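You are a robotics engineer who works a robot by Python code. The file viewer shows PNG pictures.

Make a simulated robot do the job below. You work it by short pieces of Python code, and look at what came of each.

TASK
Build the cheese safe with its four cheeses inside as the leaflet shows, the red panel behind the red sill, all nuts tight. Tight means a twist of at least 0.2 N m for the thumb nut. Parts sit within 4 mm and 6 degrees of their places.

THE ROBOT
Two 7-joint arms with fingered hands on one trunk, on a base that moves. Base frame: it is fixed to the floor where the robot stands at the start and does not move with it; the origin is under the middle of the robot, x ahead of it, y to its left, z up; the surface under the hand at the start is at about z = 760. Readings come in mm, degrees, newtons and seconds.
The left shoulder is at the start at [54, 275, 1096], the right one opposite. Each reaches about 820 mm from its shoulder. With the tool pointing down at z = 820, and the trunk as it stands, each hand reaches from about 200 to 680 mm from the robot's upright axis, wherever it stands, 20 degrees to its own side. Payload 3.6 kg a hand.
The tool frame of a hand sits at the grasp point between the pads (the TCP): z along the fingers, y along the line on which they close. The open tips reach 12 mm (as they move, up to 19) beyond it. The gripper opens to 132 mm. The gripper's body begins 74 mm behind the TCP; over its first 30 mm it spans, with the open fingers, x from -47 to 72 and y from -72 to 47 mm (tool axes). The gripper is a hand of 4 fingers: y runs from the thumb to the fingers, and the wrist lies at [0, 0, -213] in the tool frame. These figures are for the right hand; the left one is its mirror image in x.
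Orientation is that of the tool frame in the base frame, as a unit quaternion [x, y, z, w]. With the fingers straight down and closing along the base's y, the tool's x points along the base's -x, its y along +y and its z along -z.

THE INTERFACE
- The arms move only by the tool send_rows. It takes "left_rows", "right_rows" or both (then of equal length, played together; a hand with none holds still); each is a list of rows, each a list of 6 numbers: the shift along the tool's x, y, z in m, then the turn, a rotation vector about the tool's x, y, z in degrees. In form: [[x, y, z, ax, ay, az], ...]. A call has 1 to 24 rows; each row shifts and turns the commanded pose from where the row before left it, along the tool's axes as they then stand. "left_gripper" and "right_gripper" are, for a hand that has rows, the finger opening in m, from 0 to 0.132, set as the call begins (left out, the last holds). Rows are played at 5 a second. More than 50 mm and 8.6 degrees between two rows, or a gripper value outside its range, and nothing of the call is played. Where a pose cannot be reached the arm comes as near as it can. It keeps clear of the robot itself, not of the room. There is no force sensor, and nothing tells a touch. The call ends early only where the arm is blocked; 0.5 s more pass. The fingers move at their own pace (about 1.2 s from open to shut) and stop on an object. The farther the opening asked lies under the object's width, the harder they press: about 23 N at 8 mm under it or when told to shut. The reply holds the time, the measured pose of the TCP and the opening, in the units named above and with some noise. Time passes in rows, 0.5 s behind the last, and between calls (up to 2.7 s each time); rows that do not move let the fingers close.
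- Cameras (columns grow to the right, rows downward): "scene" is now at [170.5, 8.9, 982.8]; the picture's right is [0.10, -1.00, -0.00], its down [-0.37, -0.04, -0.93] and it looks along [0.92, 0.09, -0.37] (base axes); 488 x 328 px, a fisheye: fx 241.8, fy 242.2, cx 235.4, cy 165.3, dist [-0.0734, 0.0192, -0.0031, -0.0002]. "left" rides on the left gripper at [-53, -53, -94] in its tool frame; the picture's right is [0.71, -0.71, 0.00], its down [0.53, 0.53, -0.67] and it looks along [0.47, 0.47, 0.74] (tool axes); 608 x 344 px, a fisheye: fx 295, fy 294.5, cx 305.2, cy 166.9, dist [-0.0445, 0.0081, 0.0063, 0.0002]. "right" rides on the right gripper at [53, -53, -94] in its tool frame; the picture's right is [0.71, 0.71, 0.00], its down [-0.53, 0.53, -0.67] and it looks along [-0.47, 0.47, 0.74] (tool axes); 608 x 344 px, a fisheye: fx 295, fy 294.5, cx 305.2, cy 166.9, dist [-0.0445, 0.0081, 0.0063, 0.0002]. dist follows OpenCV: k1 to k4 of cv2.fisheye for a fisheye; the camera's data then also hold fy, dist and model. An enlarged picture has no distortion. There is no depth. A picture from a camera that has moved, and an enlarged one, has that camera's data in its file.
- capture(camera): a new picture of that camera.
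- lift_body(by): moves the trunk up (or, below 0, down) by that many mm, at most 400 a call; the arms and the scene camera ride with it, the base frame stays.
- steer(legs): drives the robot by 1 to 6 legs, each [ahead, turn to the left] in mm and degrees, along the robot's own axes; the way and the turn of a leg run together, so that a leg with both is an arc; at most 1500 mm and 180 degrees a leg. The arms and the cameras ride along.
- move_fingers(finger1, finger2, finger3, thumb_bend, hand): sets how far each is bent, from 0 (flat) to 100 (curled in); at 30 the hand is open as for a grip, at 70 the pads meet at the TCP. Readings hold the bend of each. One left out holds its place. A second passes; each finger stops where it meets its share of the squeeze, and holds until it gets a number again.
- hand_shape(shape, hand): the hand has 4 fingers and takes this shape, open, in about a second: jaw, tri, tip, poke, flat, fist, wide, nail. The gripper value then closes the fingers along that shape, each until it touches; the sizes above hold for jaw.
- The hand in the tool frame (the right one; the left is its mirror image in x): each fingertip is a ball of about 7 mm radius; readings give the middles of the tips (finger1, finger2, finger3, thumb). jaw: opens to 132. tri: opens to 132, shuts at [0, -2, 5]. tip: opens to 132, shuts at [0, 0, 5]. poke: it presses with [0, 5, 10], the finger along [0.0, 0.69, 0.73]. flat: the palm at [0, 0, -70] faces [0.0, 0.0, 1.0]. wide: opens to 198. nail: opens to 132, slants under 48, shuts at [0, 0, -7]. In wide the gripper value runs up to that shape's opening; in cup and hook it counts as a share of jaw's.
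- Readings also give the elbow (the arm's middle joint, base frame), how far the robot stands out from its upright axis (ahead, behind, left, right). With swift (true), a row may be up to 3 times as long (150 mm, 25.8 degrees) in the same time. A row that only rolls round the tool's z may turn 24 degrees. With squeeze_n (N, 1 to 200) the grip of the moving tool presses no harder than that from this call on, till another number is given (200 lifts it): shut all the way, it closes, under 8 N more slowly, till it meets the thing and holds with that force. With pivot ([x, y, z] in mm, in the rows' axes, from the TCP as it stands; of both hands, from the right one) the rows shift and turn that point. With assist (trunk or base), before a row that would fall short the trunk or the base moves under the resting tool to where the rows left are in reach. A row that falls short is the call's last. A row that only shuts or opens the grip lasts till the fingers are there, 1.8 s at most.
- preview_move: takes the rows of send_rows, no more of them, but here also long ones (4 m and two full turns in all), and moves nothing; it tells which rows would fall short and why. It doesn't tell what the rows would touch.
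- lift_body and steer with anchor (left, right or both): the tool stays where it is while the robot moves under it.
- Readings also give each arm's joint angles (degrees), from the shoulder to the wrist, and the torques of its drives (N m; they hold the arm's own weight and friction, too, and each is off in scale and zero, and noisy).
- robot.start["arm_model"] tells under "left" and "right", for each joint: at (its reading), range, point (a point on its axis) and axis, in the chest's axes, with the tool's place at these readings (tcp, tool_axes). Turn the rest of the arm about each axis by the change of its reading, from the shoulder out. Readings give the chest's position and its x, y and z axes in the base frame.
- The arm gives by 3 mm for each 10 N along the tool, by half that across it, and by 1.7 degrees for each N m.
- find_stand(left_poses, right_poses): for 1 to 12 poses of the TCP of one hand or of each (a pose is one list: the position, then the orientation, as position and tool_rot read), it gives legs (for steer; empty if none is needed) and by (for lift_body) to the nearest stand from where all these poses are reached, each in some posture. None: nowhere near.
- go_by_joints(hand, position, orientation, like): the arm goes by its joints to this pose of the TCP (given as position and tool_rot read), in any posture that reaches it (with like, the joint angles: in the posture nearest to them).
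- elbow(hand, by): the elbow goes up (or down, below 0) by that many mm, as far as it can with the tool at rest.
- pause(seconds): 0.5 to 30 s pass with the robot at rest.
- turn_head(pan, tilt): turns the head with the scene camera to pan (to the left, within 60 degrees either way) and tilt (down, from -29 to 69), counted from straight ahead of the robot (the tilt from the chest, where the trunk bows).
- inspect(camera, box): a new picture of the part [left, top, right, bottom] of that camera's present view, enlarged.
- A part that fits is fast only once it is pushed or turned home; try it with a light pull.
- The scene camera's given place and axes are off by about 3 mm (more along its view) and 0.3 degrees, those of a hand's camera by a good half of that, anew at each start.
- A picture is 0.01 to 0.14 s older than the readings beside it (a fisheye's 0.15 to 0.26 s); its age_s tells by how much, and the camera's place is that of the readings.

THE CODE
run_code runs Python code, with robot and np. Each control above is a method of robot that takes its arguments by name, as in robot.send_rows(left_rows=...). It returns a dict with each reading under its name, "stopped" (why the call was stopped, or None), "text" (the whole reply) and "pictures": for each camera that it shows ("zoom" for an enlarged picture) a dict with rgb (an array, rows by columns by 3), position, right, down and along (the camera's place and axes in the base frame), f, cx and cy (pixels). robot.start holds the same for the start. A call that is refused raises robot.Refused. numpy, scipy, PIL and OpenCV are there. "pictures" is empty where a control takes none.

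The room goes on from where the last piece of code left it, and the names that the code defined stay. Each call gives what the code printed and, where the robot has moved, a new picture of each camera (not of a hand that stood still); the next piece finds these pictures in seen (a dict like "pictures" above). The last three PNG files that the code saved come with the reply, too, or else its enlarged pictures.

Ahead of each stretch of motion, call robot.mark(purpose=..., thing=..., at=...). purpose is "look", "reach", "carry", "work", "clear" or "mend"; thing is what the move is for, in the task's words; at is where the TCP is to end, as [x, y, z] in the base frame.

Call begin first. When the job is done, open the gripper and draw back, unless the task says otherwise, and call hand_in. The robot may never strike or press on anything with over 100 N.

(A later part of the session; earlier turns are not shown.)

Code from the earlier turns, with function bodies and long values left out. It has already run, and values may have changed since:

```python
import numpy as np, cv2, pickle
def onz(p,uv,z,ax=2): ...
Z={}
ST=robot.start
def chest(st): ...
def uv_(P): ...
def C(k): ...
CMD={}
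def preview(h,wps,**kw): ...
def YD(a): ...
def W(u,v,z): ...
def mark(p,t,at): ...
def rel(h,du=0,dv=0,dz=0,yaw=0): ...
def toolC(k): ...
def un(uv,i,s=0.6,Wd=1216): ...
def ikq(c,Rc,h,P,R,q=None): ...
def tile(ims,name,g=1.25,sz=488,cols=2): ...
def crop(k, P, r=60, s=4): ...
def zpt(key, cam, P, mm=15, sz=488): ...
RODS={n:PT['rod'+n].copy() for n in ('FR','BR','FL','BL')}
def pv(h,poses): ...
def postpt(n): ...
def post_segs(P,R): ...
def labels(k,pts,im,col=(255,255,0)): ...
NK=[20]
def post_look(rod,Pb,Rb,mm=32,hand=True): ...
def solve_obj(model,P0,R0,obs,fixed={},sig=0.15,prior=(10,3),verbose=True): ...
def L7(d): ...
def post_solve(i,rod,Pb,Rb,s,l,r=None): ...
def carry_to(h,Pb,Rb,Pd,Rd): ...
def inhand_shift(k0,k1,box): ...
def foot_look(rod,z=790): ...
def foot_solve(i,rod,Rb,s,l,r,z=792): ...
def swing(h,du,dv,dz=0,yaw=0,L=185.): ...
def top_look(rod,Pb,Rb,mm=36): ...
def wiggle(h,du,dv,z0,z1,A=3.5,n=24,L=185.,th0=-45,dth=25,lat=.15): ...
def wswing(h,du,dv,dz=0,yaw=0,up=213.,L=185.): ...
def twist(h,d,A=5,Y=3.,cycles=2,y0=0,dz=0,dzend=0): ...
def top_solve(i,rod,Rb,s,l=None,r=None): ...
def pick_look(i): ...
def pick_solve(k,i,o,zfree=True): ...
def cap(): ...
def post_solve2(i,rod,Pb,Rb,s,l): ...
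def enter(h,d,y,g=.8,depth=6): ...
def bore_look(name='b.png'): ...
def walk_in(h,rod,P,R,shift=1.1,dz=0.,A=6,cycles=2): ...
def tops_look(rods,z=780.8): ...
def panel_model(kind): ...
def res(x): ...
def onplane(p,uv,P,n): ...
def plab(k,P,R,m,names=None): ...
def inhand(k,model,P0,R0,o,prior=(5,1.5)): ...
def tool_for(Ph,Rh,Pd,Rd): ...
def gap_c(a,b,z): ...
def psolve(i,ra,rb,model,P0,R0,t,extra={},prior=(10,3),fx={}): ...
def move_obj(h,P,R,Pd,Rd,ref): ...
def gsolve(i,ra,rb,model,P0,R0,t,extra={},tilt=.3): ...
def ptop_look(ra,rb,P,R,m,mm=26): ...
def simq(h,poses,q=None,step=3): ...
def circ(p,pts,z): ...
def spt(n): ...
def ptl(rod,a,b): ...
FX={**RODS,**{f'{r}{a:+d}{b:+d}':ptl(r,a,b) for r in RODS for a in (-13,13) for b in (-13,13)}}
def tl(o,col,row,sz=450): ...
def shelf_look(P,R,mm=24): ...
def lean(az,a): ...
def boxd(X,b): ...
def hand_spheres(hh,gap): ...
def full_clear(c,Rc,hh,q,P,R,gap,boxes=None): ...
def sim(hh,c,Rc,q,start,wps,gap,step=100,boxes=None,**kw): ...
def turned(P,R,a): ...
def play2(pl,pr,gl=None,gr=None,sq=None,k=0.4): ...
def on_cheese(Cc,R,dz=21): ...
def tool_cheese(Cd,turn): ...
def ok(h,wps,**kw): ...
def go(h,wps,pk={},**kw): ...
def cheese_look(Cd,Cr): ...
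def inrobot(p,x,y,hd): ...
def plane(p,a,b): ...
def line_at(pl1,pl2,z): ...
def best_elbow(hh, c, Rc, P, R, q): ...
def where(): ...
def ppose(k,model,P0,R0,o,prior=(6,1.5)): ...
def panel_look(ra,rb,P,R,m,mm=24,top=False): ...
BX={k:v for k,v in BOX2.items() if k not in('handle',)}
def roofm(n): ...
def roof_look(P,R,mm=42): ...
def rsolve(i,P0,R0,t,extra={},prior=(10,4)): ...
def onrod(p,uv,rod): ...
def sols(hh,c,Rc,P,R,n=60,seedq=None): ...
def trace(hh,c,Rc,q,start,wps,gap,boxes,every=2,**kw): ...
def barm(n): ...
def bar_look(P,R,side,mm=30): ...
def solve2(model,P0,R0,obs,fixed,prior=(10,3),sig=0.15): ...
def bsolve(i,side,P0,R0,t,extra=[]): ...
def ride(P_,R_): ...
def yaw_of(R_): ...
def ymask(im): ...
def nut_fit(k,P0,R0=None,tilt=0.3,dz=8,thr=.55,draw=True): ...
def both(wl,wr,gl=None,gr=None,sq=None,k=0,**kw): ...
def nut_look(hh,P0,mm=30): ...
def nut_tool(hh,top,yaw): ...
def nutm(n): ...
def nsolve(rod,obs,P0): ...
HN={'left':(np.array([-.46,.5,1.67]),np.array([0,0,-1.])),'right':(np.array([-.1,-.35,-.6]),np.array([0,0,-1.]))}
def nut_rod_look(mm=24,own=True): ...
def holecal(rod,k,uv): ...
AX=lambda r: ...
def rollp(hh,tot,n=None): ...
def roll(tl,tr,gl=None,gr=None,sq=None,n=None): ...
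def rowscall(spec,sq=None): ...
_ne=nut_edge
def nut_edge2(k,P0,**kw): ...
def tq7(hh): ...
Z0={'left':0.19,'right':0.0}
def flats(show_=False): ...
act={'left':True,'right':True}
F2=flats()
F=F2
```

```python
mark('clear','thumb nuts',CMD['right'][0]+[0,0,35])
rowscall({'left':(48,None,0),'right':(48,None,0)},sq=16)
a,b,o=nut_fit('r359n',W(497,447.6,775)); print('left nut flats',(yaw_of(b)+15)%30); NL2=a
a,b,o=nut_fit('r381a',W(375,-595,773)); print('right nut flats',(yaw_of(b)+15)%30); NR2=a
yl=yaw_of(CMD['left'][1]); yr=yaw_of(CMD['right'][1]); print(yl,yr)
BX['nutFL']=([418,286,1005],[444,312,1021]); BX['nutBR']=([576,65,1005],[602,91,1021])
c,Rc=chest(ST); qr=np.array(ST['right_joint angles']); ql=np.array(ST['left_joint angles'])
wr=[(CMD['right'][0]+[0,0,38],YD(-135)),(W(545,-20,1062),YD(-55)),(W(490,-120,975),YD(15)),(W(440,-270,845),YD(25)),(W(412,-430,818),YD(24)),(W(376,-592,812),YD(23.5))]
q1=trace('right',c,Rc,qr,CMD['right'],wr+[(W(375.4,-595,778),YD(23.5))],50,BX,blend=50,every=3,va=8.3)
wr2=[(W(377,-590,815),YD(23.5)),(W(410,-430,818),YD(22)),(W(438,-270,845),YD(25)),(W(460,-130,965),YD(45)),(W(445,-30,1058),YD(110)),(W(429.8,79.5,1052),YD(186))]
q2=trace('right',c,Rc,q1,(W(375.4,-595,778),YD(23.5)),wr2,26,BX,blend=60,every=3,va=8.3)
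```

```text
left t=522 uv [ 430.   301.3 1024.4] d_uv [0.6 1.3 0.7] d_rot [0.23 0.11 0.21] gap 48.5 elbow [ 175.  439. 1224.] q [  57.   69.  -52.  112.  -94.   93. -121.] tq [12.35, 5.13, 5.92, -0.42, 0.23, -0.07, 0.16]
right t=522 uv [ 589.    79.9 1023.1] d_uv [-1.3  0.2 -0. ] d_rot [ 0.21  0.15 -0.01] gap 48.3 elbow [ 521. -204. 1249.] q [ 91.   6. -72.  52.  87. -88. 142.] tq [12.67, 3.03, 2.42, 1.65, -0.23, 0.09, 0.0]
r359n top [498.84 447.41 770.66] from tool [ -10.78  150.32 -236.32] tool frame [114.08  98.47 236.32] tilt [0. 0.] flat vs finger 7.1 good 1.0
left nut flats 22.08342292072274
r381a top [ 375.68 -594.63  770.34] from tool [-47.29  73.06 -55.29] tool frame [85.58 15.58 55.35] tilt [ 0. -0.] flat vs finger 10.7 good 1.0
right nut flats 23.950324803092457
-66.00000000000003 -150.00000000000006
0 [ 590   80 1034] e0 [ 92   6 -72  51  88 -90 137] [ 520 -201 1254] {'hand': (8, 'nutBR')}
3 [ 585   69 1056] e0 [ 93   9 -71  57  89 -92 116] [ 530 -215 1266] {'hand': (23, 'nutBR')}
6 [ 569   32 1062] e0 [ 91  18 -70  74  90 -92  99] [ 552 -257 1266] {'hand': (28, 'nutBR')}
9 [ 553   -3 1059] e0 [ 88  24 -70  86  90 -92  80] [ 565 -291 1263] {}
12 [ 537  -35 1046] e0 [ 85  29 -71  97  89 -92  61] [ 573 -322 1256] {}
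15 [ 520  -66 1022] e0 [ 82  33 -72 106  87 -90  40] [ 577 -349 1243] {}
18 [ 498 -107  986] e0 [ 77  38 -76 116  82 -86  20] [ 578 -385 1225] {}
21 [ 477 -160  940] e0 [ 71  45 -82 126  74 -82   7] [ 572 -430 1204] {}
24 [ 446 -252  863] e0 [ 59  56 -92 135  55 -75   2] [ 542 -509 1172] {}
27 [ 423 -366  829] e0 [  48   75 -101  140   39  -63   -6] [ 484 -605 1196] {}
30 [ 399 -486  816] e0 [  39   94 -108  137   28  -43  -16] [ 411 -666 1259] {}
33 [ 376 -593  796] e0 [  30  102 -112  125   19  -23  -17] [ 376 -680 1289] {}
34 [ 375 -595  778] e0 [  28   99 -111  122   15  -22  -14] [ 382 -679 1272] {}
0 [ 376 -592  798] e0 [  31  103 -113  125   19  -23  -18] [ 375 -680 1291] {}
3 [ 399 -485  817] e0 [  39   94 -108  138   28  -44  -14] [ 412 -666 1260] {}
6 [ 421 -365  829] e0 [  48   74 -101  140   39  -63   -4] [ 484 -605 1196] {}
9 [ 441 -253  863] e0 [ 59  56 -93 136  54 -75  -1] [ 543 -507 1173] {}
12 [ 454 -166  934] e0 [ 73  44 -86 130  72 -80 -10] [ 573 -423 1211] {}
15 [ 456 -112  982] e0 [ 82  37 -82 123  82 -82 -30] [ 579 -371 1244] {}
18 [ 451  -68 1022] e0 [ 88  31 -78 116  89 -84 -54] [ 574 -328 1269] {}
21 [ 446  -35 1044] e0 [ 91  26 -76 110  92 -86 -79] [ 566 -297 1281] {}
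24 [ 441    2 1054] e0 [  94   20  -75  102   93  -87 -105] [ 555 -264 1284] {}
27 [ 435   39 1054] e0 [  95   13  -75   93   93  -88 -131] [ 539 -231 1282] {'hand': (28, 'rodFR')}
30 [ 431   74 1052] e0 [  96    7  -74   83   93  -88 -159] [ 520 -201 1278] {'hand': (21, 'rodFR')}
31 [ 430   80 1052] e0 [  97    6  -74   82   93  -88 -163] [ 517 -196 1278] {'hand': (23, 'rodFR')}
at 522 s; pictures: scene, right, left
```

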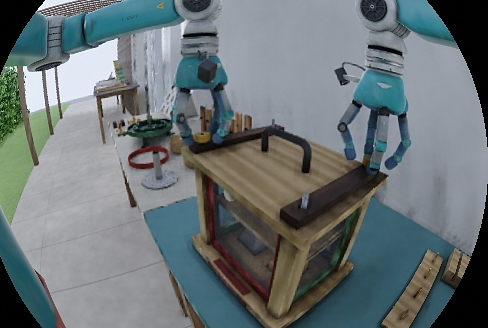

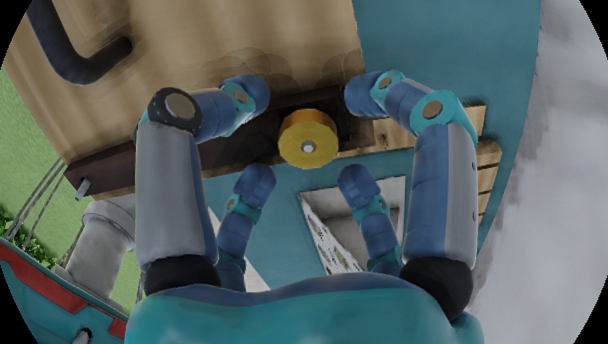

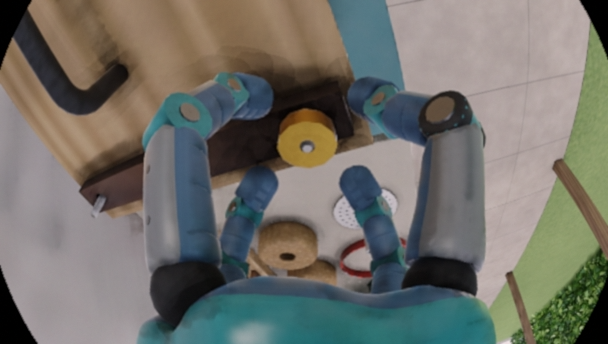

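```python
wr=[(CMD['right'][0]+[0,0,38],YD(-135)),(W(545,-20,1062),YD(-55)),(W(490,-120,975),YD(8)),(W(440,-270,845),YD(10)),(W(412,-430,818),YD(0)),(W(376,-592,814),YD(-6))]
q1=sim('right',c,Rc,qr,CMD['right'],wr+[(W(375.4,-595,778),YD(-6))],50,boxes=BX,blend=50,va=8.3)
wl_=[(CMD['left'][0]+[0,0,38],YD(-52)),(W(460,420,1058),YD(30)),(W(490,452,940),YD(85)),(W(498,447.5,815),YD(112))]
q1l=trace('left',c,Rc,ql,CMD['left'],wl_+[(W(498,447.5,778),YD(112))],50,BX,blend=50,every=3,va=8.3)
wl2=[(W(498,448,850),YD(117)),(W(505,448,985),YD(150)),(W(545,390,1062),YD(200)),(W(590.8,298.1,1052),YD(240))]
q2l=trace('left',c,Rc,q1l,(W(498,447.5,778),YD(112)),wl2,26,BX,blend=50,every=3,va=8.3)
print(ok('left',wl_,blend=50,va=8.3),ok('right',wr,blend=50,va=8.3))
print(preview('left',[(W(460,420,1058),YD(30)),(W(498,447.5,815),YD(112)),(W(498,447.5,776),YD(112))])[:200])
```

```text
n 34 err 0.0 end q [  25.   99. -107.  122.   17.  -23.   14.] elbow [ 379. -681. 1271.] j7 7.0 137.0 j6 93.0 {'hand': (8, 'nutBR', 0)}
0 [ 429  300 1036] e0 [  58   70  -51  113  -93   94 -117] [ 176  439 1232] {'hand': (9, 'nutFL')}
3 [ 433  314 1057] e0 [ 60  71 -50 110 -90  96 -96] [ 174  440 1242] {'hand': (24, 'nutFL')}
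6 [ 444  357 1060] e0 [ 60  72 -49 103 -91  96 -80] [ 169  442 1245] {'hand': (29, 'nutFL')}
9 [ 454  394 1056] e0 [ 60  72 -50  95 -92  96 -64] [ 170  442 1244] {}
12 [ 465  422 1035] e0 [ 59  70 -51  87 -94  94 -46] [ 176  439 1235] {}
15 [476 437 995] e0 [ 57  67 -52  81 -97  90 -26] [ 186  434 1215] {}
18 [490 449 927] e0 [  53   60  -53   71 -102   84   -7] [ 204  421 1181] {}
21 [497 448 827] e0 [  49   49  -55   56 -107   74   11] [ 227  390 1130] {}
23 [498 448 778] e0 [  48   42  -56   44 -108   69   10] [ 244  367 1107] {}
0 [498 448 800] e0 [  48   46  -55   50 -107   71   15] [ 235  378 1117] {}
3 [501 448 909] e0 [  52   56  -51   66 -105   84   39] [ 217  410 1165] {}
6 [509 441 981] e0 [  57   58  -48   70 -103   92   66] [ 221  416 1193] {}
9 [ 529  413 1031] e0 [  63   56  -46   71 -103   99   94] [ 242  407 1210] {}
12 [ 552  375 1055] e0 [  67   51  -45   71 -104  103  123] [ 268  391 1216] {}
15 [ 577  325 1055] e0 [  69   44  -45   69 -107  104  152] [ 298  366 1210] {'hand': (23, 'rodBL')}
17 [ 591  298 1052] e0 [  70   40  -45   68 -108  104  166] [ 313  349 1207] {'hand': (23, 'rodBL')}
True True
every row is in reach
left fingertips at the last pose, as now bent (base frame): [[398.0, 553.0, 772.0], [387.0, 511.0, 772.0], [429.0, 502.0, 772.0], [440.0, 544.0, 772.0]]
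at 522 s; pictures: scene
```

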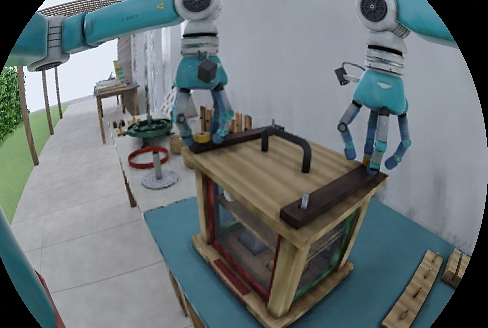

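```python
mark('reach','thumb nuts',W(375.4,-595,778))
both(wl_,wr,blend=50,va=8.3,vl=40,k=0.4)
cap()
Nl,Rnl,o2=nut_look('left',W(498,447.5,773),mm=22); Nr,Rnr,o1=nut_look('right',W(375.4,-595,773),mm=22)
tile([o2,o1],'a.png',1.5,640,2)
k1=zpt('s430a','scene',RODS['FL']-[0,0,8],24,640); k2=zpt('s430b','scene',RODS['BR']-[0,0,8],24,640); tile([Z[k1]['rgb'],Z[k2]['rgb']],'b.png',1.6,640,2)
```

```text
left t=530 uv [497.5 447.1 815.8] d_uv [-0.5 -0.4  0.8] d_rot [ 0.32  0.03 -0.41] gap 48.5 elbow [ 231.  381. 1124.] q [  49.   47.  -56.   52. -107.   73.   14.] tq [15.43, 6.87, 4.31, 0.55, 0.21, -0.01, 0.18]
right t=530 uv [ 374.9 -592.7  812.3] d_uv [-1.1 -0.7 -1.7] d_rot [ 0.11 -0.02  0.24] gap 48.3 elbow [ 366. -684. 1304.] q [  24.  105. -105.  127.   22.  -23.    8.] tq [1.88, 7.74, 0.16, 2.41, -0.18, -0.15, 0.0]
l423a top [499.51 446.67 771.71] from tool [ -1.35  -0.42 -42.99] tool frame [ 0.1   1.52 42.99] tilt [-0.  0.] flat vs finger 0.4 good 1.0
r424a top [ 375.08 -593.28  771.85] from tool [  0.71  -1.64 -41.87] tool frame [-0.87 -1.65 41.86] tilt [-0.   -0.01] flat vs finger -0.1 good 1.0
at 530 s; pictures: scene, right, left, a.png, b.png
```

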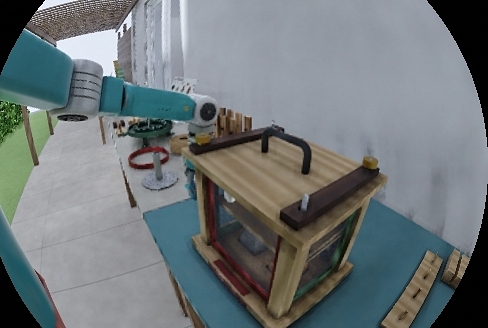

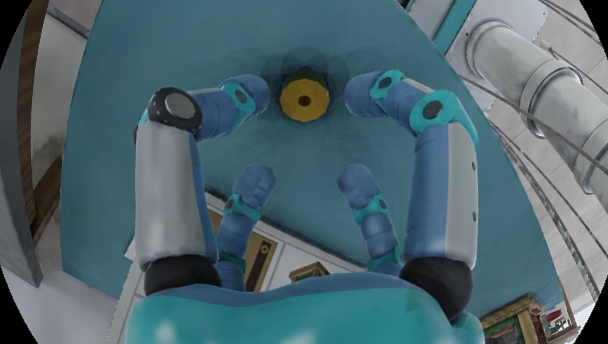

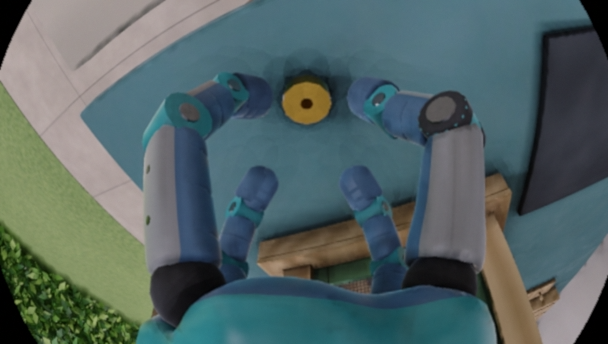

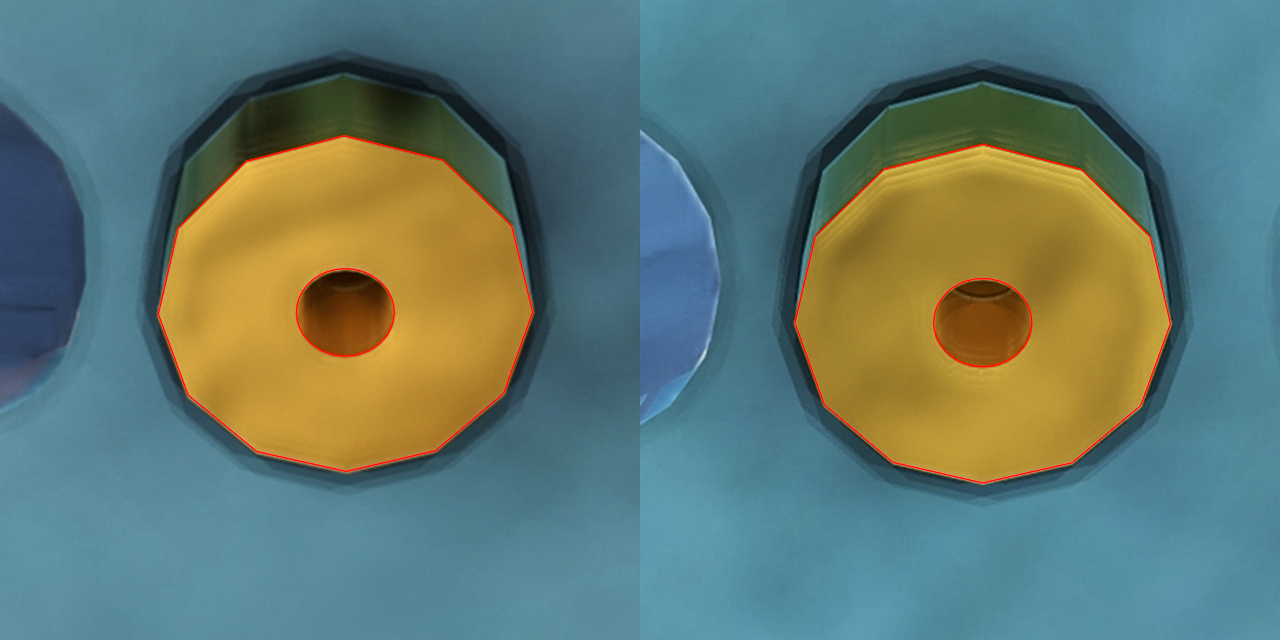

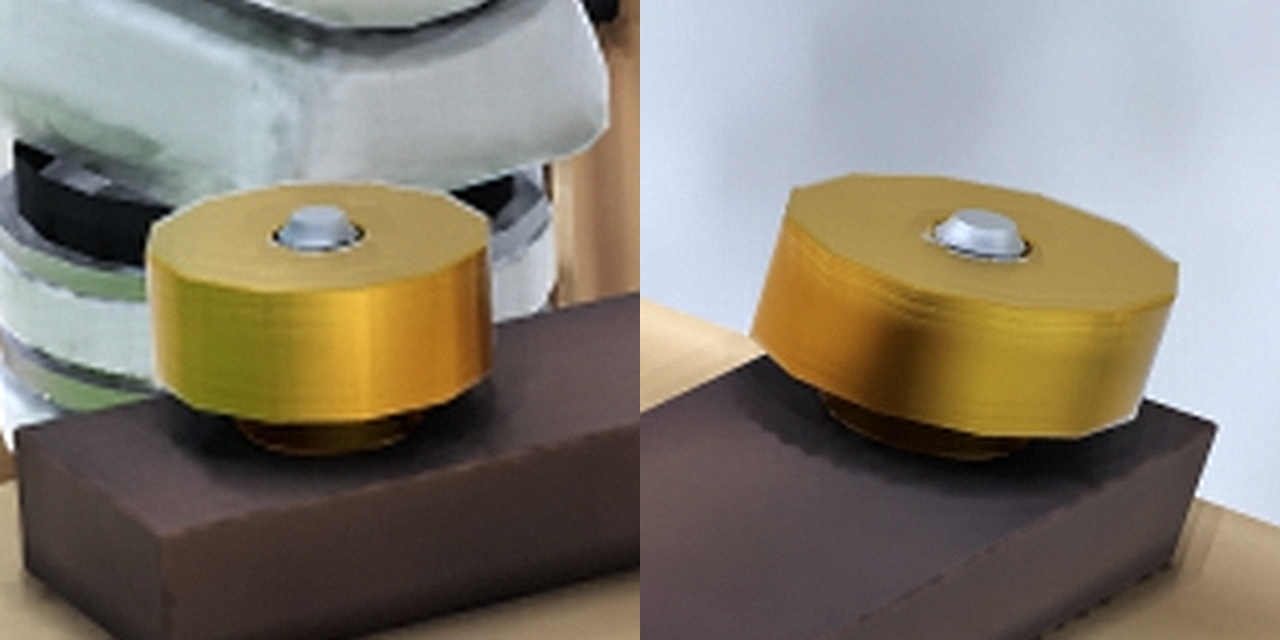

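```python
both([rel('left',-1.0,-0.4,-24,0.4),rel('left',-1.0,-0.4,-39.2,0.4)],[rel('right',0.7,-1.5,-24,0),rel('right',0.7,-1.5,-37.6,0)],gl=44,gr=44,vl=10,blend=8)
cap()
Nl,Rnl,o2=nut_look('left',Nl); Nr,Rnr,o1=nut_look('right',Nr)
tile([o2,o1],'a.png',1.5,640,2)
```

```text
left t=531 uv [498.4 447.4 777.6] d_uv [1.6 0.4 1.5] d_rot [0.03 0.   0.02] gap 43.8 elbow [ 244.  363. 1109.] q [  48.   42.  -56.   43. -108.   68.   10.] tq [15.3, 6.35, 3.53, 0.75, 0.14, -0.05, 0.21]
right t=531 uv [ 374.8 -593.2  776.9] d_uv [-1.5  0.6  1.2] d_rot [ 0.07 -0.01  0.15] gap 44.0 elbow [ 380. -679. 1269.] q [  25.   98. -107.  121.   16.  -23.   15.] tq [2.26, 7.59, -0.14, 2.75, -0.14, -0.07, -0.05]
l425a top [498.62 446.63 771.05] from tool [-0.6  -0.07 -5.62] tool frame [-0.14  0.6   5.62] tilt [-0.  0.] flat vs finger 0.3 good 0.97
r426a top [ 373.67 -595.72  771.58] from tool [-0.09 -2.09 -4.56] tool frame [-0.12 -2.09  4.56] tilt [ 0. -0.] flat vs finger -0.2 good 0.86
at 531 s; pictures: scene, right, left, a.png
```

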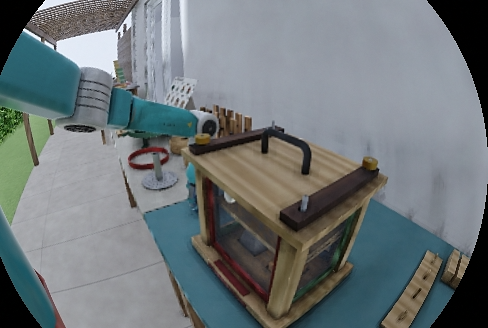

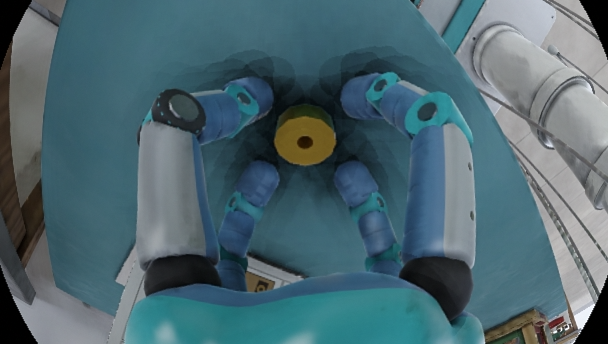

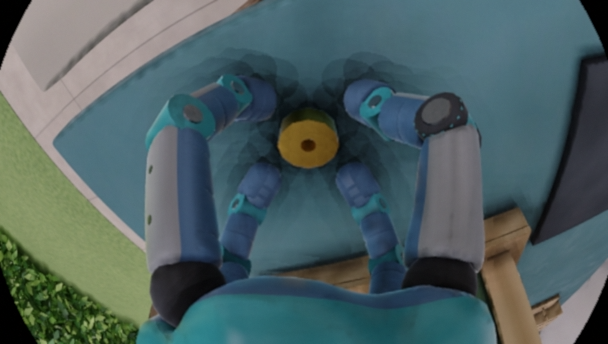

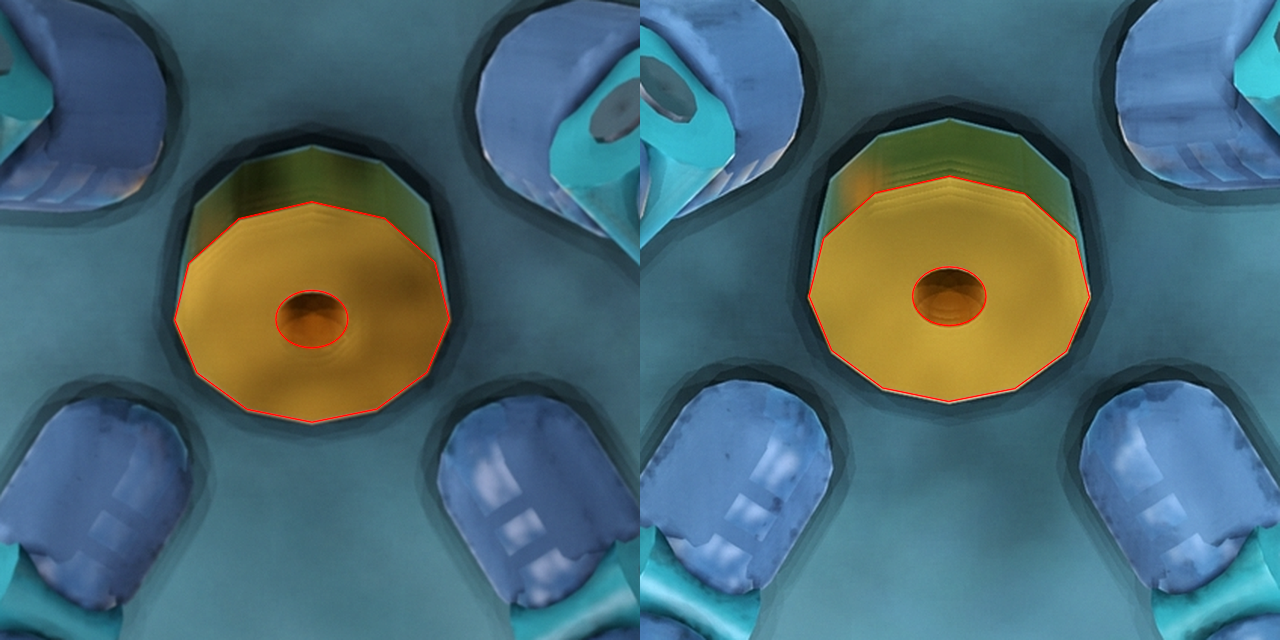

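```python
play2([rel('left',-0.3,0,-1.3)],[rel('right',0,-1.8,-0.4)],k=0)
play2([CMD['left']],[CMD['right']],gl=0,gr=0,sq=16,k=0)
print(ST['left_fingertips'],ST['right_fingertips'])
mark('carry','thumb nuts',RODS['BL']+[0,0,5])
play2([rel('left',dz=d) for d in (3,10,22)],[rel('right',dz=d) for d in (3,10,22)],k=0)
cap()
ims=[]
for hh in ('left','right'):
    NK[0]+=1; k=zpt(f'{hh[0]}{NK[0]}a',hh,CMD[hh][0]-[0,0,3],24,640); Pt,Rt=toolC(k); a,b,o=_ne(k,Pt+Rt@np.array([0,0.3,2.8])); HN[hh]=((a-Pt)@Rt,HN[hh][1]); ims.append(o)
tile(ims,'a.png',1.5,640,2)
```

```text
left t=532 uv [496.6 447.7 774.4] d_uv [ 0.1  0.7 -0.4] d_rot [0.19 0.02 0.12] gap 43.8 elbow [ 244.  362. 1108.] q [  48.   41.  -56.   42. -108.   68.   10.] tq [16.29, 5.91, 3.77, 0.27, 0.24, -0.06, 0.13]
right t=532 uv [ 375.2 -593.9  775.9] d_uv [-1.1  1.7  0.6] d_rot [ 0.18 -0.03  0.15] gap 44.0 elbow [ 380. -681. 1267.] q [  24.   98. -107.  121.   15.  -23.   16.] tq [1.54, 8.17, 0.02, 2.63, -0.2, -0.09, -0.01]
left t=533 uv [496.7 447.8 774.4] d_uv [ 0.2  0.8 -0.4] d_rot [0.19 0.02 0.02] gap 21.2 elbow [ 244.  362. 1108.] q [  48.   41.  -56.   42. -108.   68.   10.] tq [15.73, 6.05, 3.86, 0.59, 0.16, -0.02, 0.18]
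right t=533 uv [ 375.3 -594.   775.8] d_uv [-1.   1.6  0.5] d_rot [ 0.07 -0.01  0.15] gap 21.8 elbow [ 380. -681. 1267.] q [  24.   98. -107.  121.   15.  -23.   16.] tq [1.52, 7.42, -0.05, 2.77, -0.2, -0.07, 0.0]
[[-17.9, 0.4, 4.2], [-0.8, 16.6, 5.4], [14.7, -0.3, 5.6], [-0.7, -17.2, 5.8]] [[17.1, 0.2, 5.0], [-0.2, 16.8, 4.6], [-14.8, 0.5, 4.4], [0.7, -16.1, 3.5]]
left t=535 uv [499.3 448.2 798.1] d_uv [2.8 1.3 1.3] d_rot [0.03 0.   0.02] gap 21.7 elbow [ 235.  373. 1117.] q [  49.   44.  -56.   48. -107.   70.   12.] tq [15.6, 6.43, 4.2, 0.61, 0.15, -0.03, 0.23]
right t=535 uv [ 374.5 -594.7  798.7] d_uv [-1.7  0.9  1.4] d_rot [ 0.07 -0.01  0.15] gap 22.2 elbow [ 375. -680. 1287.] q [  26.  102. -108.  124.   19.  -23.   11.] tq [1.68, 7.93, 0.0, 2.46, -0.19, -0.06, -0.01]
l427a top [499.94 448.38 797.08] tool frame [-1.31 -0.2   0.32] tilt deg [0.9 1.9] in tool [1.6 1.7] flat 1.3 score 0.97
r428a top [ 375.05 -593.64  796.49] tool frame [0.13 0.81 1.44] tilt deg [-1.4  0.5] in tool [-1.4 -0.3] flat 4.8 score 0.86
at 535 s; pictures: scene, right, left, a.png
```

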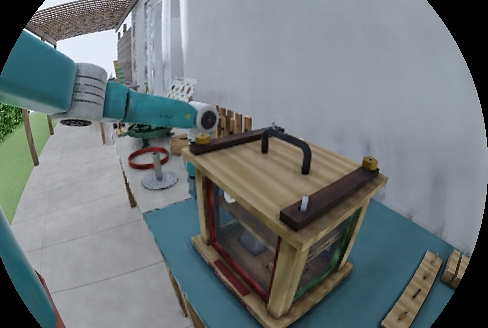

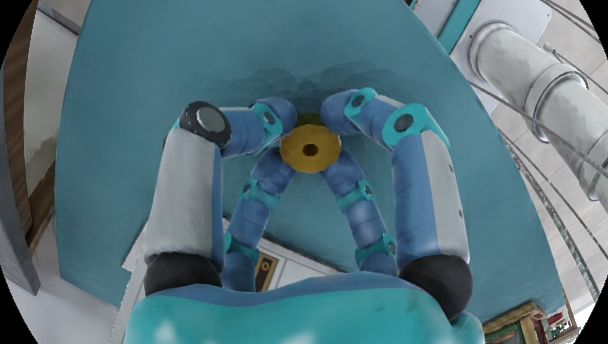

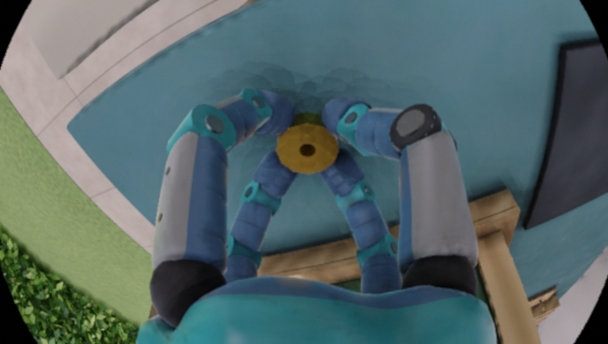

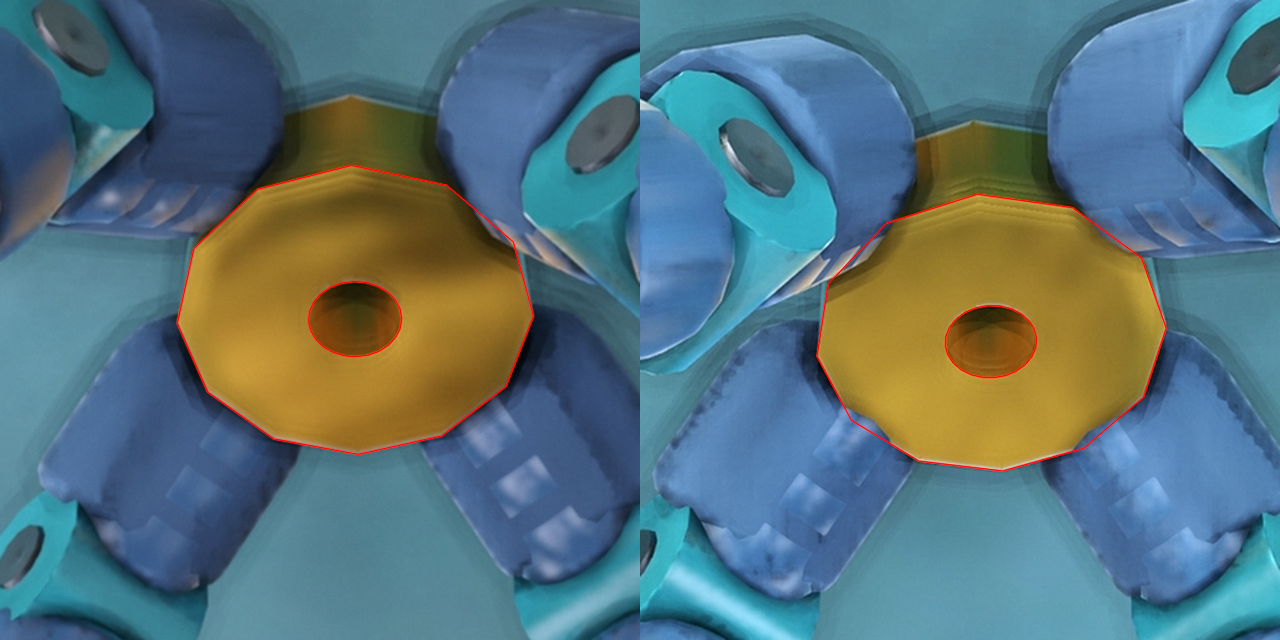

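```python
c,Rc=chest(ST); qr=np.array(ST['right_joint angles']); ql=np.array(ST['left_joint angles'])
wl2=[(W(498,448,850),YD(117)),(W(505,448,985),YD(150)),(W(545,390,1064),YD(200)),(W(590.8,298.1,1053),YD(238))]
wr2=[(W(380,-580,818),YD(-4)),(W(410,-430,818),YD(5)),(W(438,-270,845),YD(18)),(W(462,-135,965),YD(48)),(W(458,-90,1010),YD(72))]
wr3=[(W(445,-20,1062),YD(125)),(W(429.8,79.5,1053),YD(186))]
q2=sim('right',c,Rc,qr,CMD['right'],wr2+wr3,26,boxes=BX,blend=60,va=8.3); sim('left',c,Rc,ql,CMD['left'],wl2,26,boxes=BX,blend=50,va=8.3)
both(wl2,wr2,blend=50,va=8.3,vl=38,k=0.3)
cap(); ROD={'left':'BL'}; i,NO=nut_rod_look()
```

```text
n 32 err 0.0 end q [  97.    6.  -75.   82.   93.  -87. -163.] elbow [ 516. -197. 1283.] j7 -163.0 8.0 j6 87.0 {'hand': (21, 'rodFR', 29)}
  n 17 err 0.0 end q [  70.   40.  -46.   67. -108.  104.  164.] elbow [ 312.  349. 1211.] j7 17.0 164.0 j6 104.0 {'hand': (22, 'rodBL', 15)}
left t=540 uv [ 591.9  299.6 1052.8] d_uv [ 1.1  1.5 -0.2] d_rot [-0.4   0.33 -0.17] gap 22.4 elbow [ 313.  347. 1210.] q [  70.   40.  -46.   67. -108.  104.  163.] tq [18.3, 4.36, 5.3, 0.46, 0.27, 0.12, 0.2]
right t=540 uv [ 458.2  -91.1 1009.7] d_uv [ 0.2 -1.1 -0.3] d_rot [-0.1  -0.06 -0.19] gap 21.9 elbow [ 577. -351. 1264.] q [ 86.  35. -80. 119.  86. -83. -41.] tq [10.39, 1.51, 3.17, 1.6, -0.26, -0.04, 0.01]
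l429a top [ 592.84  298.87 1053.2 ] tool frame [-0.4  -0.04 -0.4 ] tilt deg [0.8 1.3] in tool [-1.3  0.2] flat 7.2 score 0.89
pictures 429
at 540 s; pictures: scene, right, left, a.png
```

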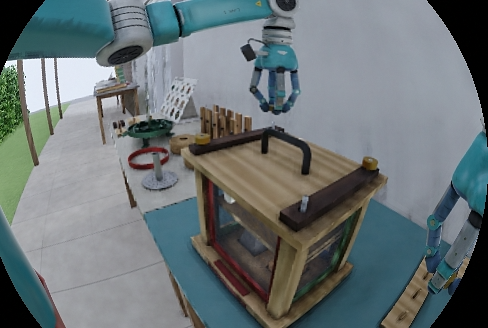

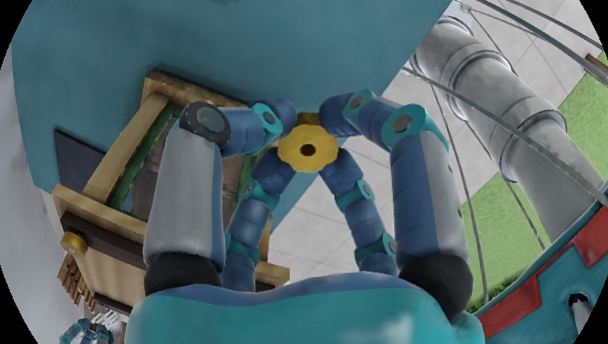

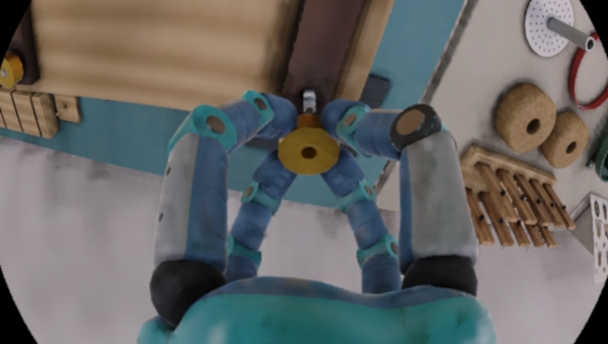

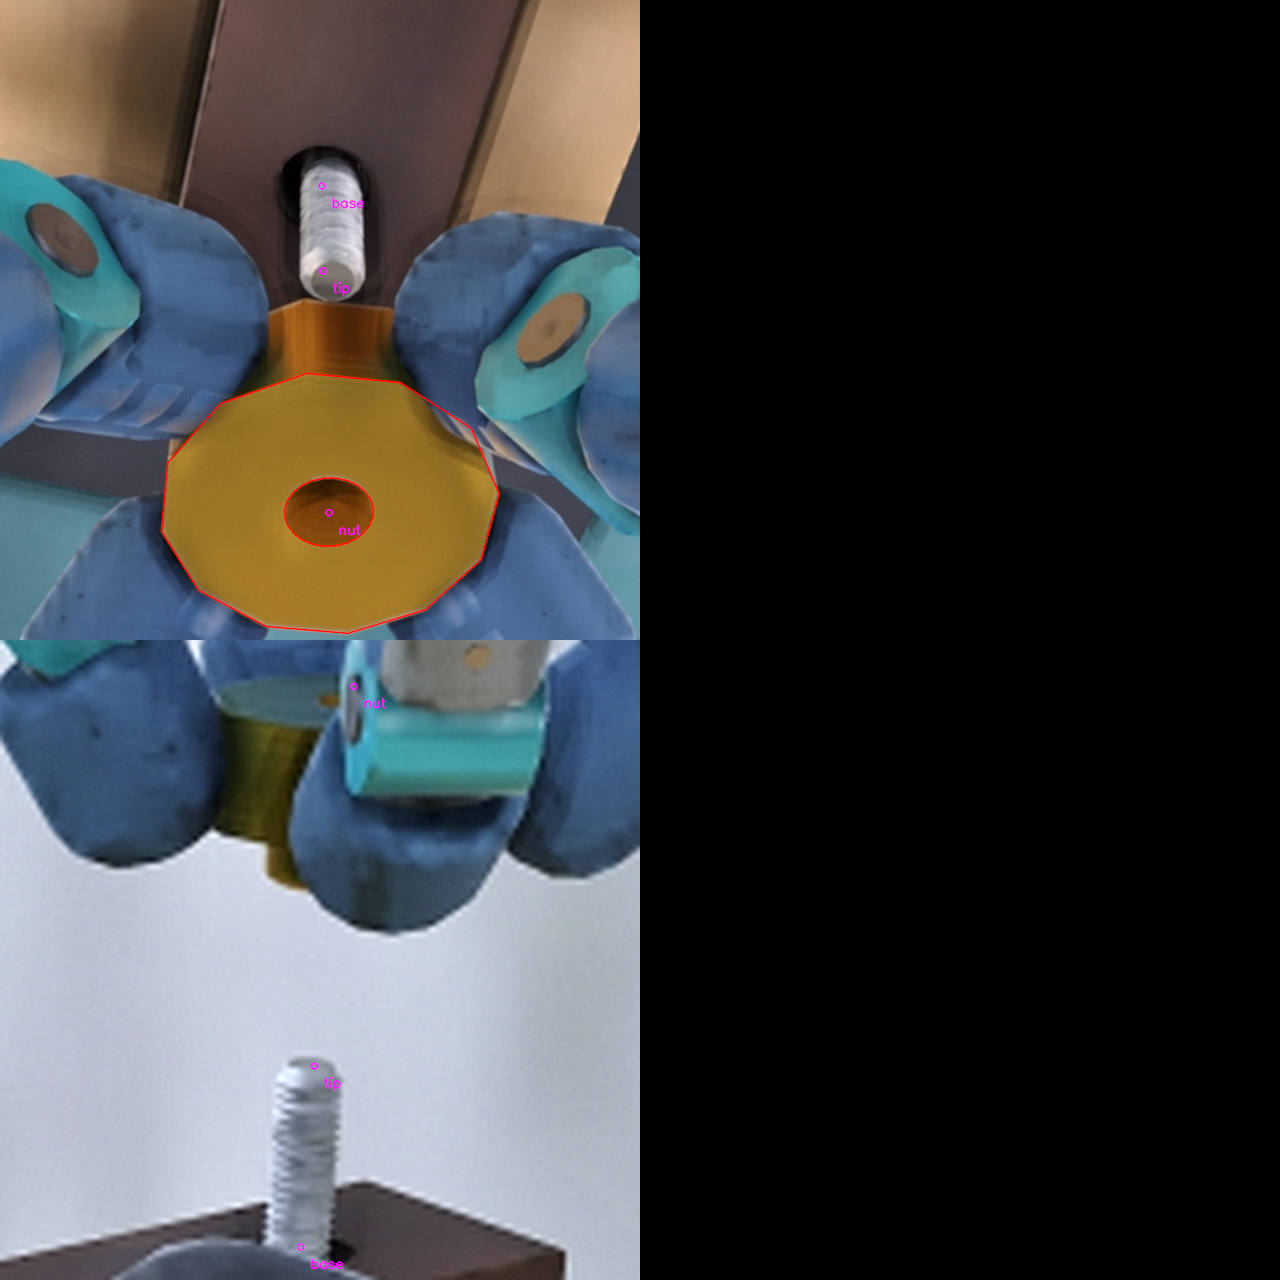

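```python
PL=nsolve('BL',[('l429a','c',(329,512)),('l429a','BL',(332,280)),('s429a','c',(356,61)),('s429a','BL',(311,423))],RODS['BL']+[0,0,31])
Pt,Rt=toolC('l429a'); print('in tool',((PL-Pt)@Rt).round(2)); FX['BLhole']=onz(C('l429a'),(323,188),1004.6); print(uv_(FX['BLhole']-RODS['BL']))
ho=uv_(onz(C('s429a'),(302,610),1004.6)-RODS['BL']); print(ho)
```

```text
sd [0.3  0.3  0.25 1.   1.   1.  ] off: []
BL nut top from rod tip [ 2.18  0.06 30.96]
in tool [0.09 0.37 0.44]
[ -0.55  -0.88 -16.28]
[ -0.93  -1.58 -16.28]
at 540 s; pictures: none, as the robot has not moved
```

```python
go('left',[rel('left',-1.9,-0.1,-14.3,1)],vl=5,k=0)
cap(); i,NO=nut_rod_look()
```

```text
left t=541 uv [ 591.2  299.6 1039.3] d_uv [2.  1.1 0.7] d_rot [ 0.12 -0.1  -0.14] gap 23.0 elbow [ 312.  349. 1203.] q [  69.   40.  -46.   68. -109.  102.  165.] tq [18.13, 4.76, 5.25, 0.92, 0.24, 0.07, 0.17]
l430a top [ 590.26  298.13 1038.17] tool frame [-1.42 -1.08  0.32] tilt deg [-10.4  -5.9] in tool [10.4  6. ] flat 7.9 score 0.35
pictures 430
at 541 s; pictures: scene, left, a.png
```

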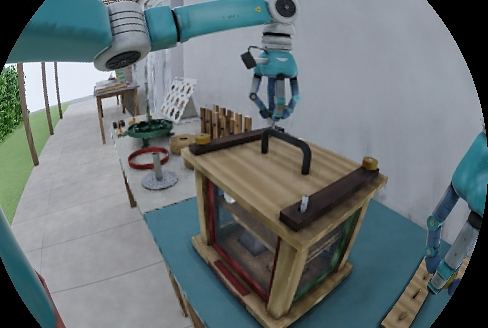

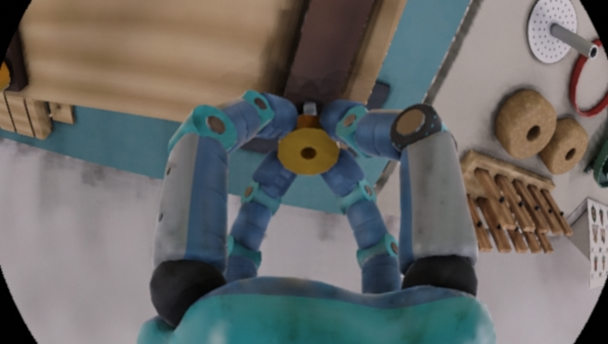

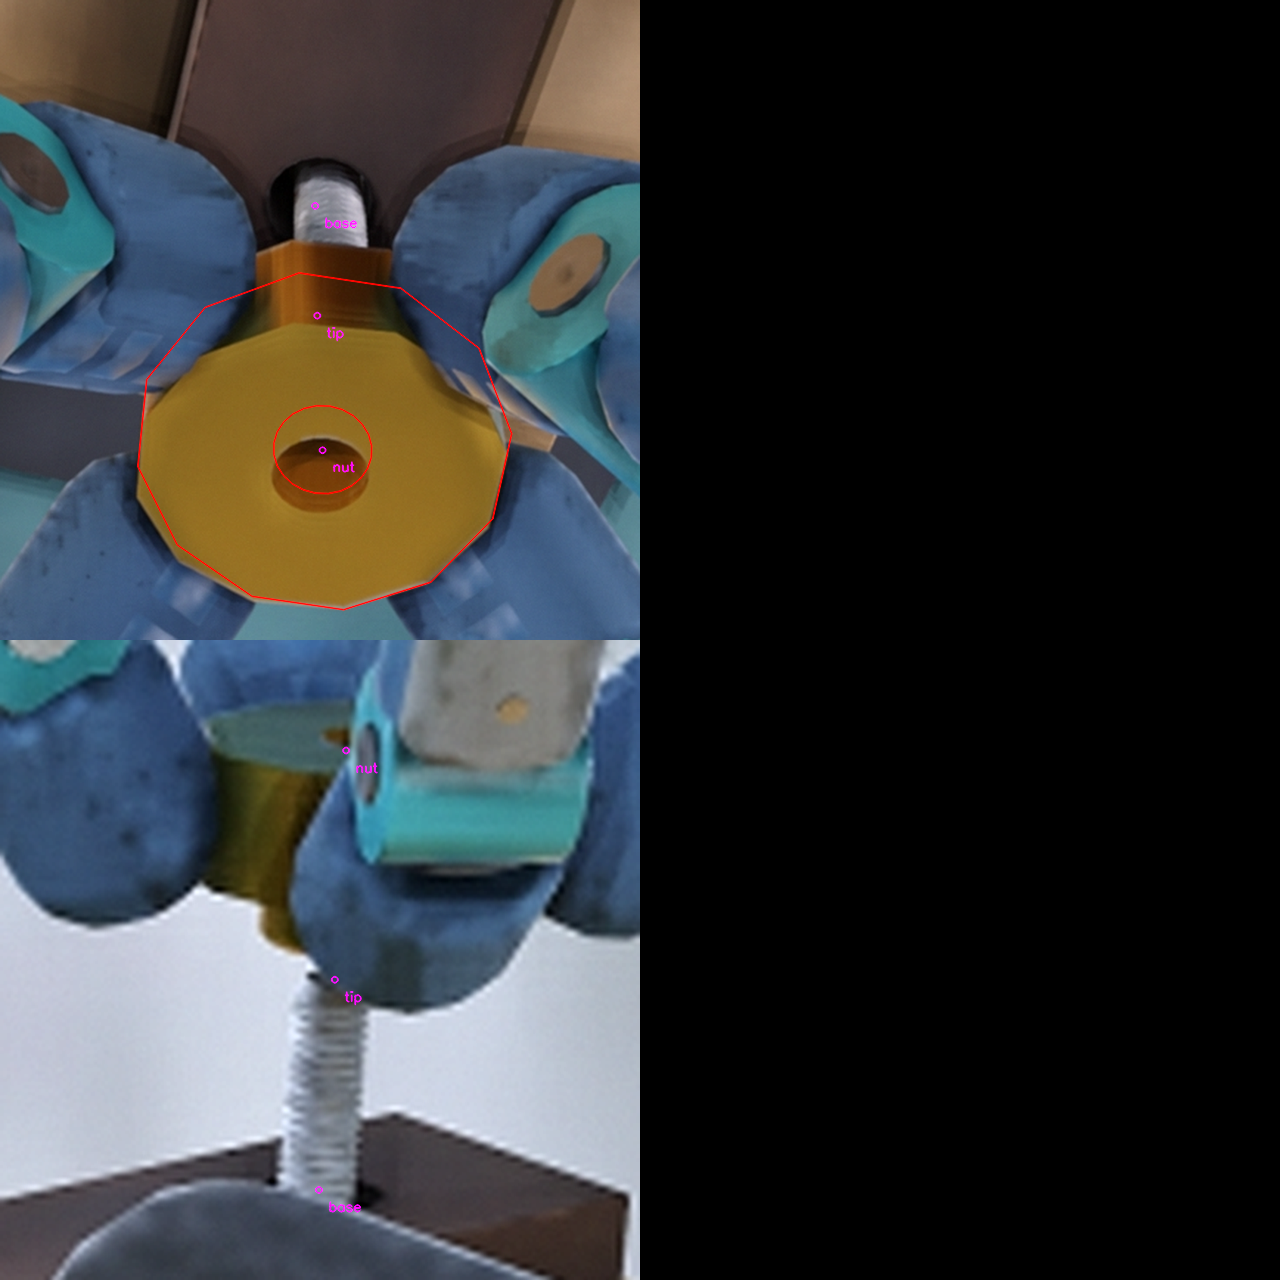

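```python
a,b,o=_ne('l430a',onz(C('l430a'),(320,475),toolC('l430a')[0][2]+0.4)); HN['left']=((a-toolC('l430a')[0])@toolC('l430a')[1],HN['left'][1])
PL=nsolve('BL',[('l430a','c',(320,475)),('l430a','BLhole',(322,201)),('l430a',AX('BL'),(331,235)),('s430a','c',(363,97)),('s430a','BL',(331,337))],RODS['BL']+[0,0,17]) if False else None
print([k for k in Z if '430' in k])
PL=nsolve('BL',[('l430a','c',(320,475)),('l430a','BLhole',(322,201)),('l430a',AX('BL'),(331,235)),('s430a','c',(363,97)),('s430a','BL',(331,337))],RODS['BL']+[0,0,17])
Pt,Rt=toolC('l430a'); print('in tool',((PL-Pt)@Rt).round(2))
```

```text
l430a top [ 591.9   298.38 1038.94] tool frame [-0.35  0.19 -0.45] tilt deg [0.9 0.7] in tool [-1.2 -0.2] flat 7.7 score 0.85
['s430a', 's430b', 'l430a']
sd [0.31 0.3  0.26 1.   1.   1.  ] off: []
BL nut top from rod tip [ 0.66 -0.95 18.18]
in tool [-0.76 -0.28 -1.09]
at 541 s; pictures: none, as the robot has not moved
```

```python
nut_edge=lambda k,P0,**kw: max((_ne(k,P0,quiet=True),),key=lambda r:0) and _ne(k,P0,**kw)
nut_edge=_ne
go('left',[rel('left',-0.9,0.95,-1.2),rel('left',-0.9,0.95,-7)],vl=1.8,blend=0,k=0)
cap(); NK[0]=440; i,NO=nut_rod_look()
```

```text
left t=543 uv [ 587.9  299.9 1033.2] d_uv [-0.4  0.5  1.6] d_rot [ 0.12 -0.1  -0.14] gap 21.0 elbow [ 309.  352. 1198.] q [  68.   40.  -46.   68. -109.  102.  165.] tq [17.24, 4.44, 4.84, 0.96, 0.28, 0.32, 0.15]
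l441a top [ 591.4   298.26 1033.45] tool frame [ 0.25  0.07 -1.06] tilt deg [0.3 2. ] in tool [-2.1  0.9] flat -11.6 score 0.65
pictures 441
at 543 s; pictures: scene, left, a.png
```

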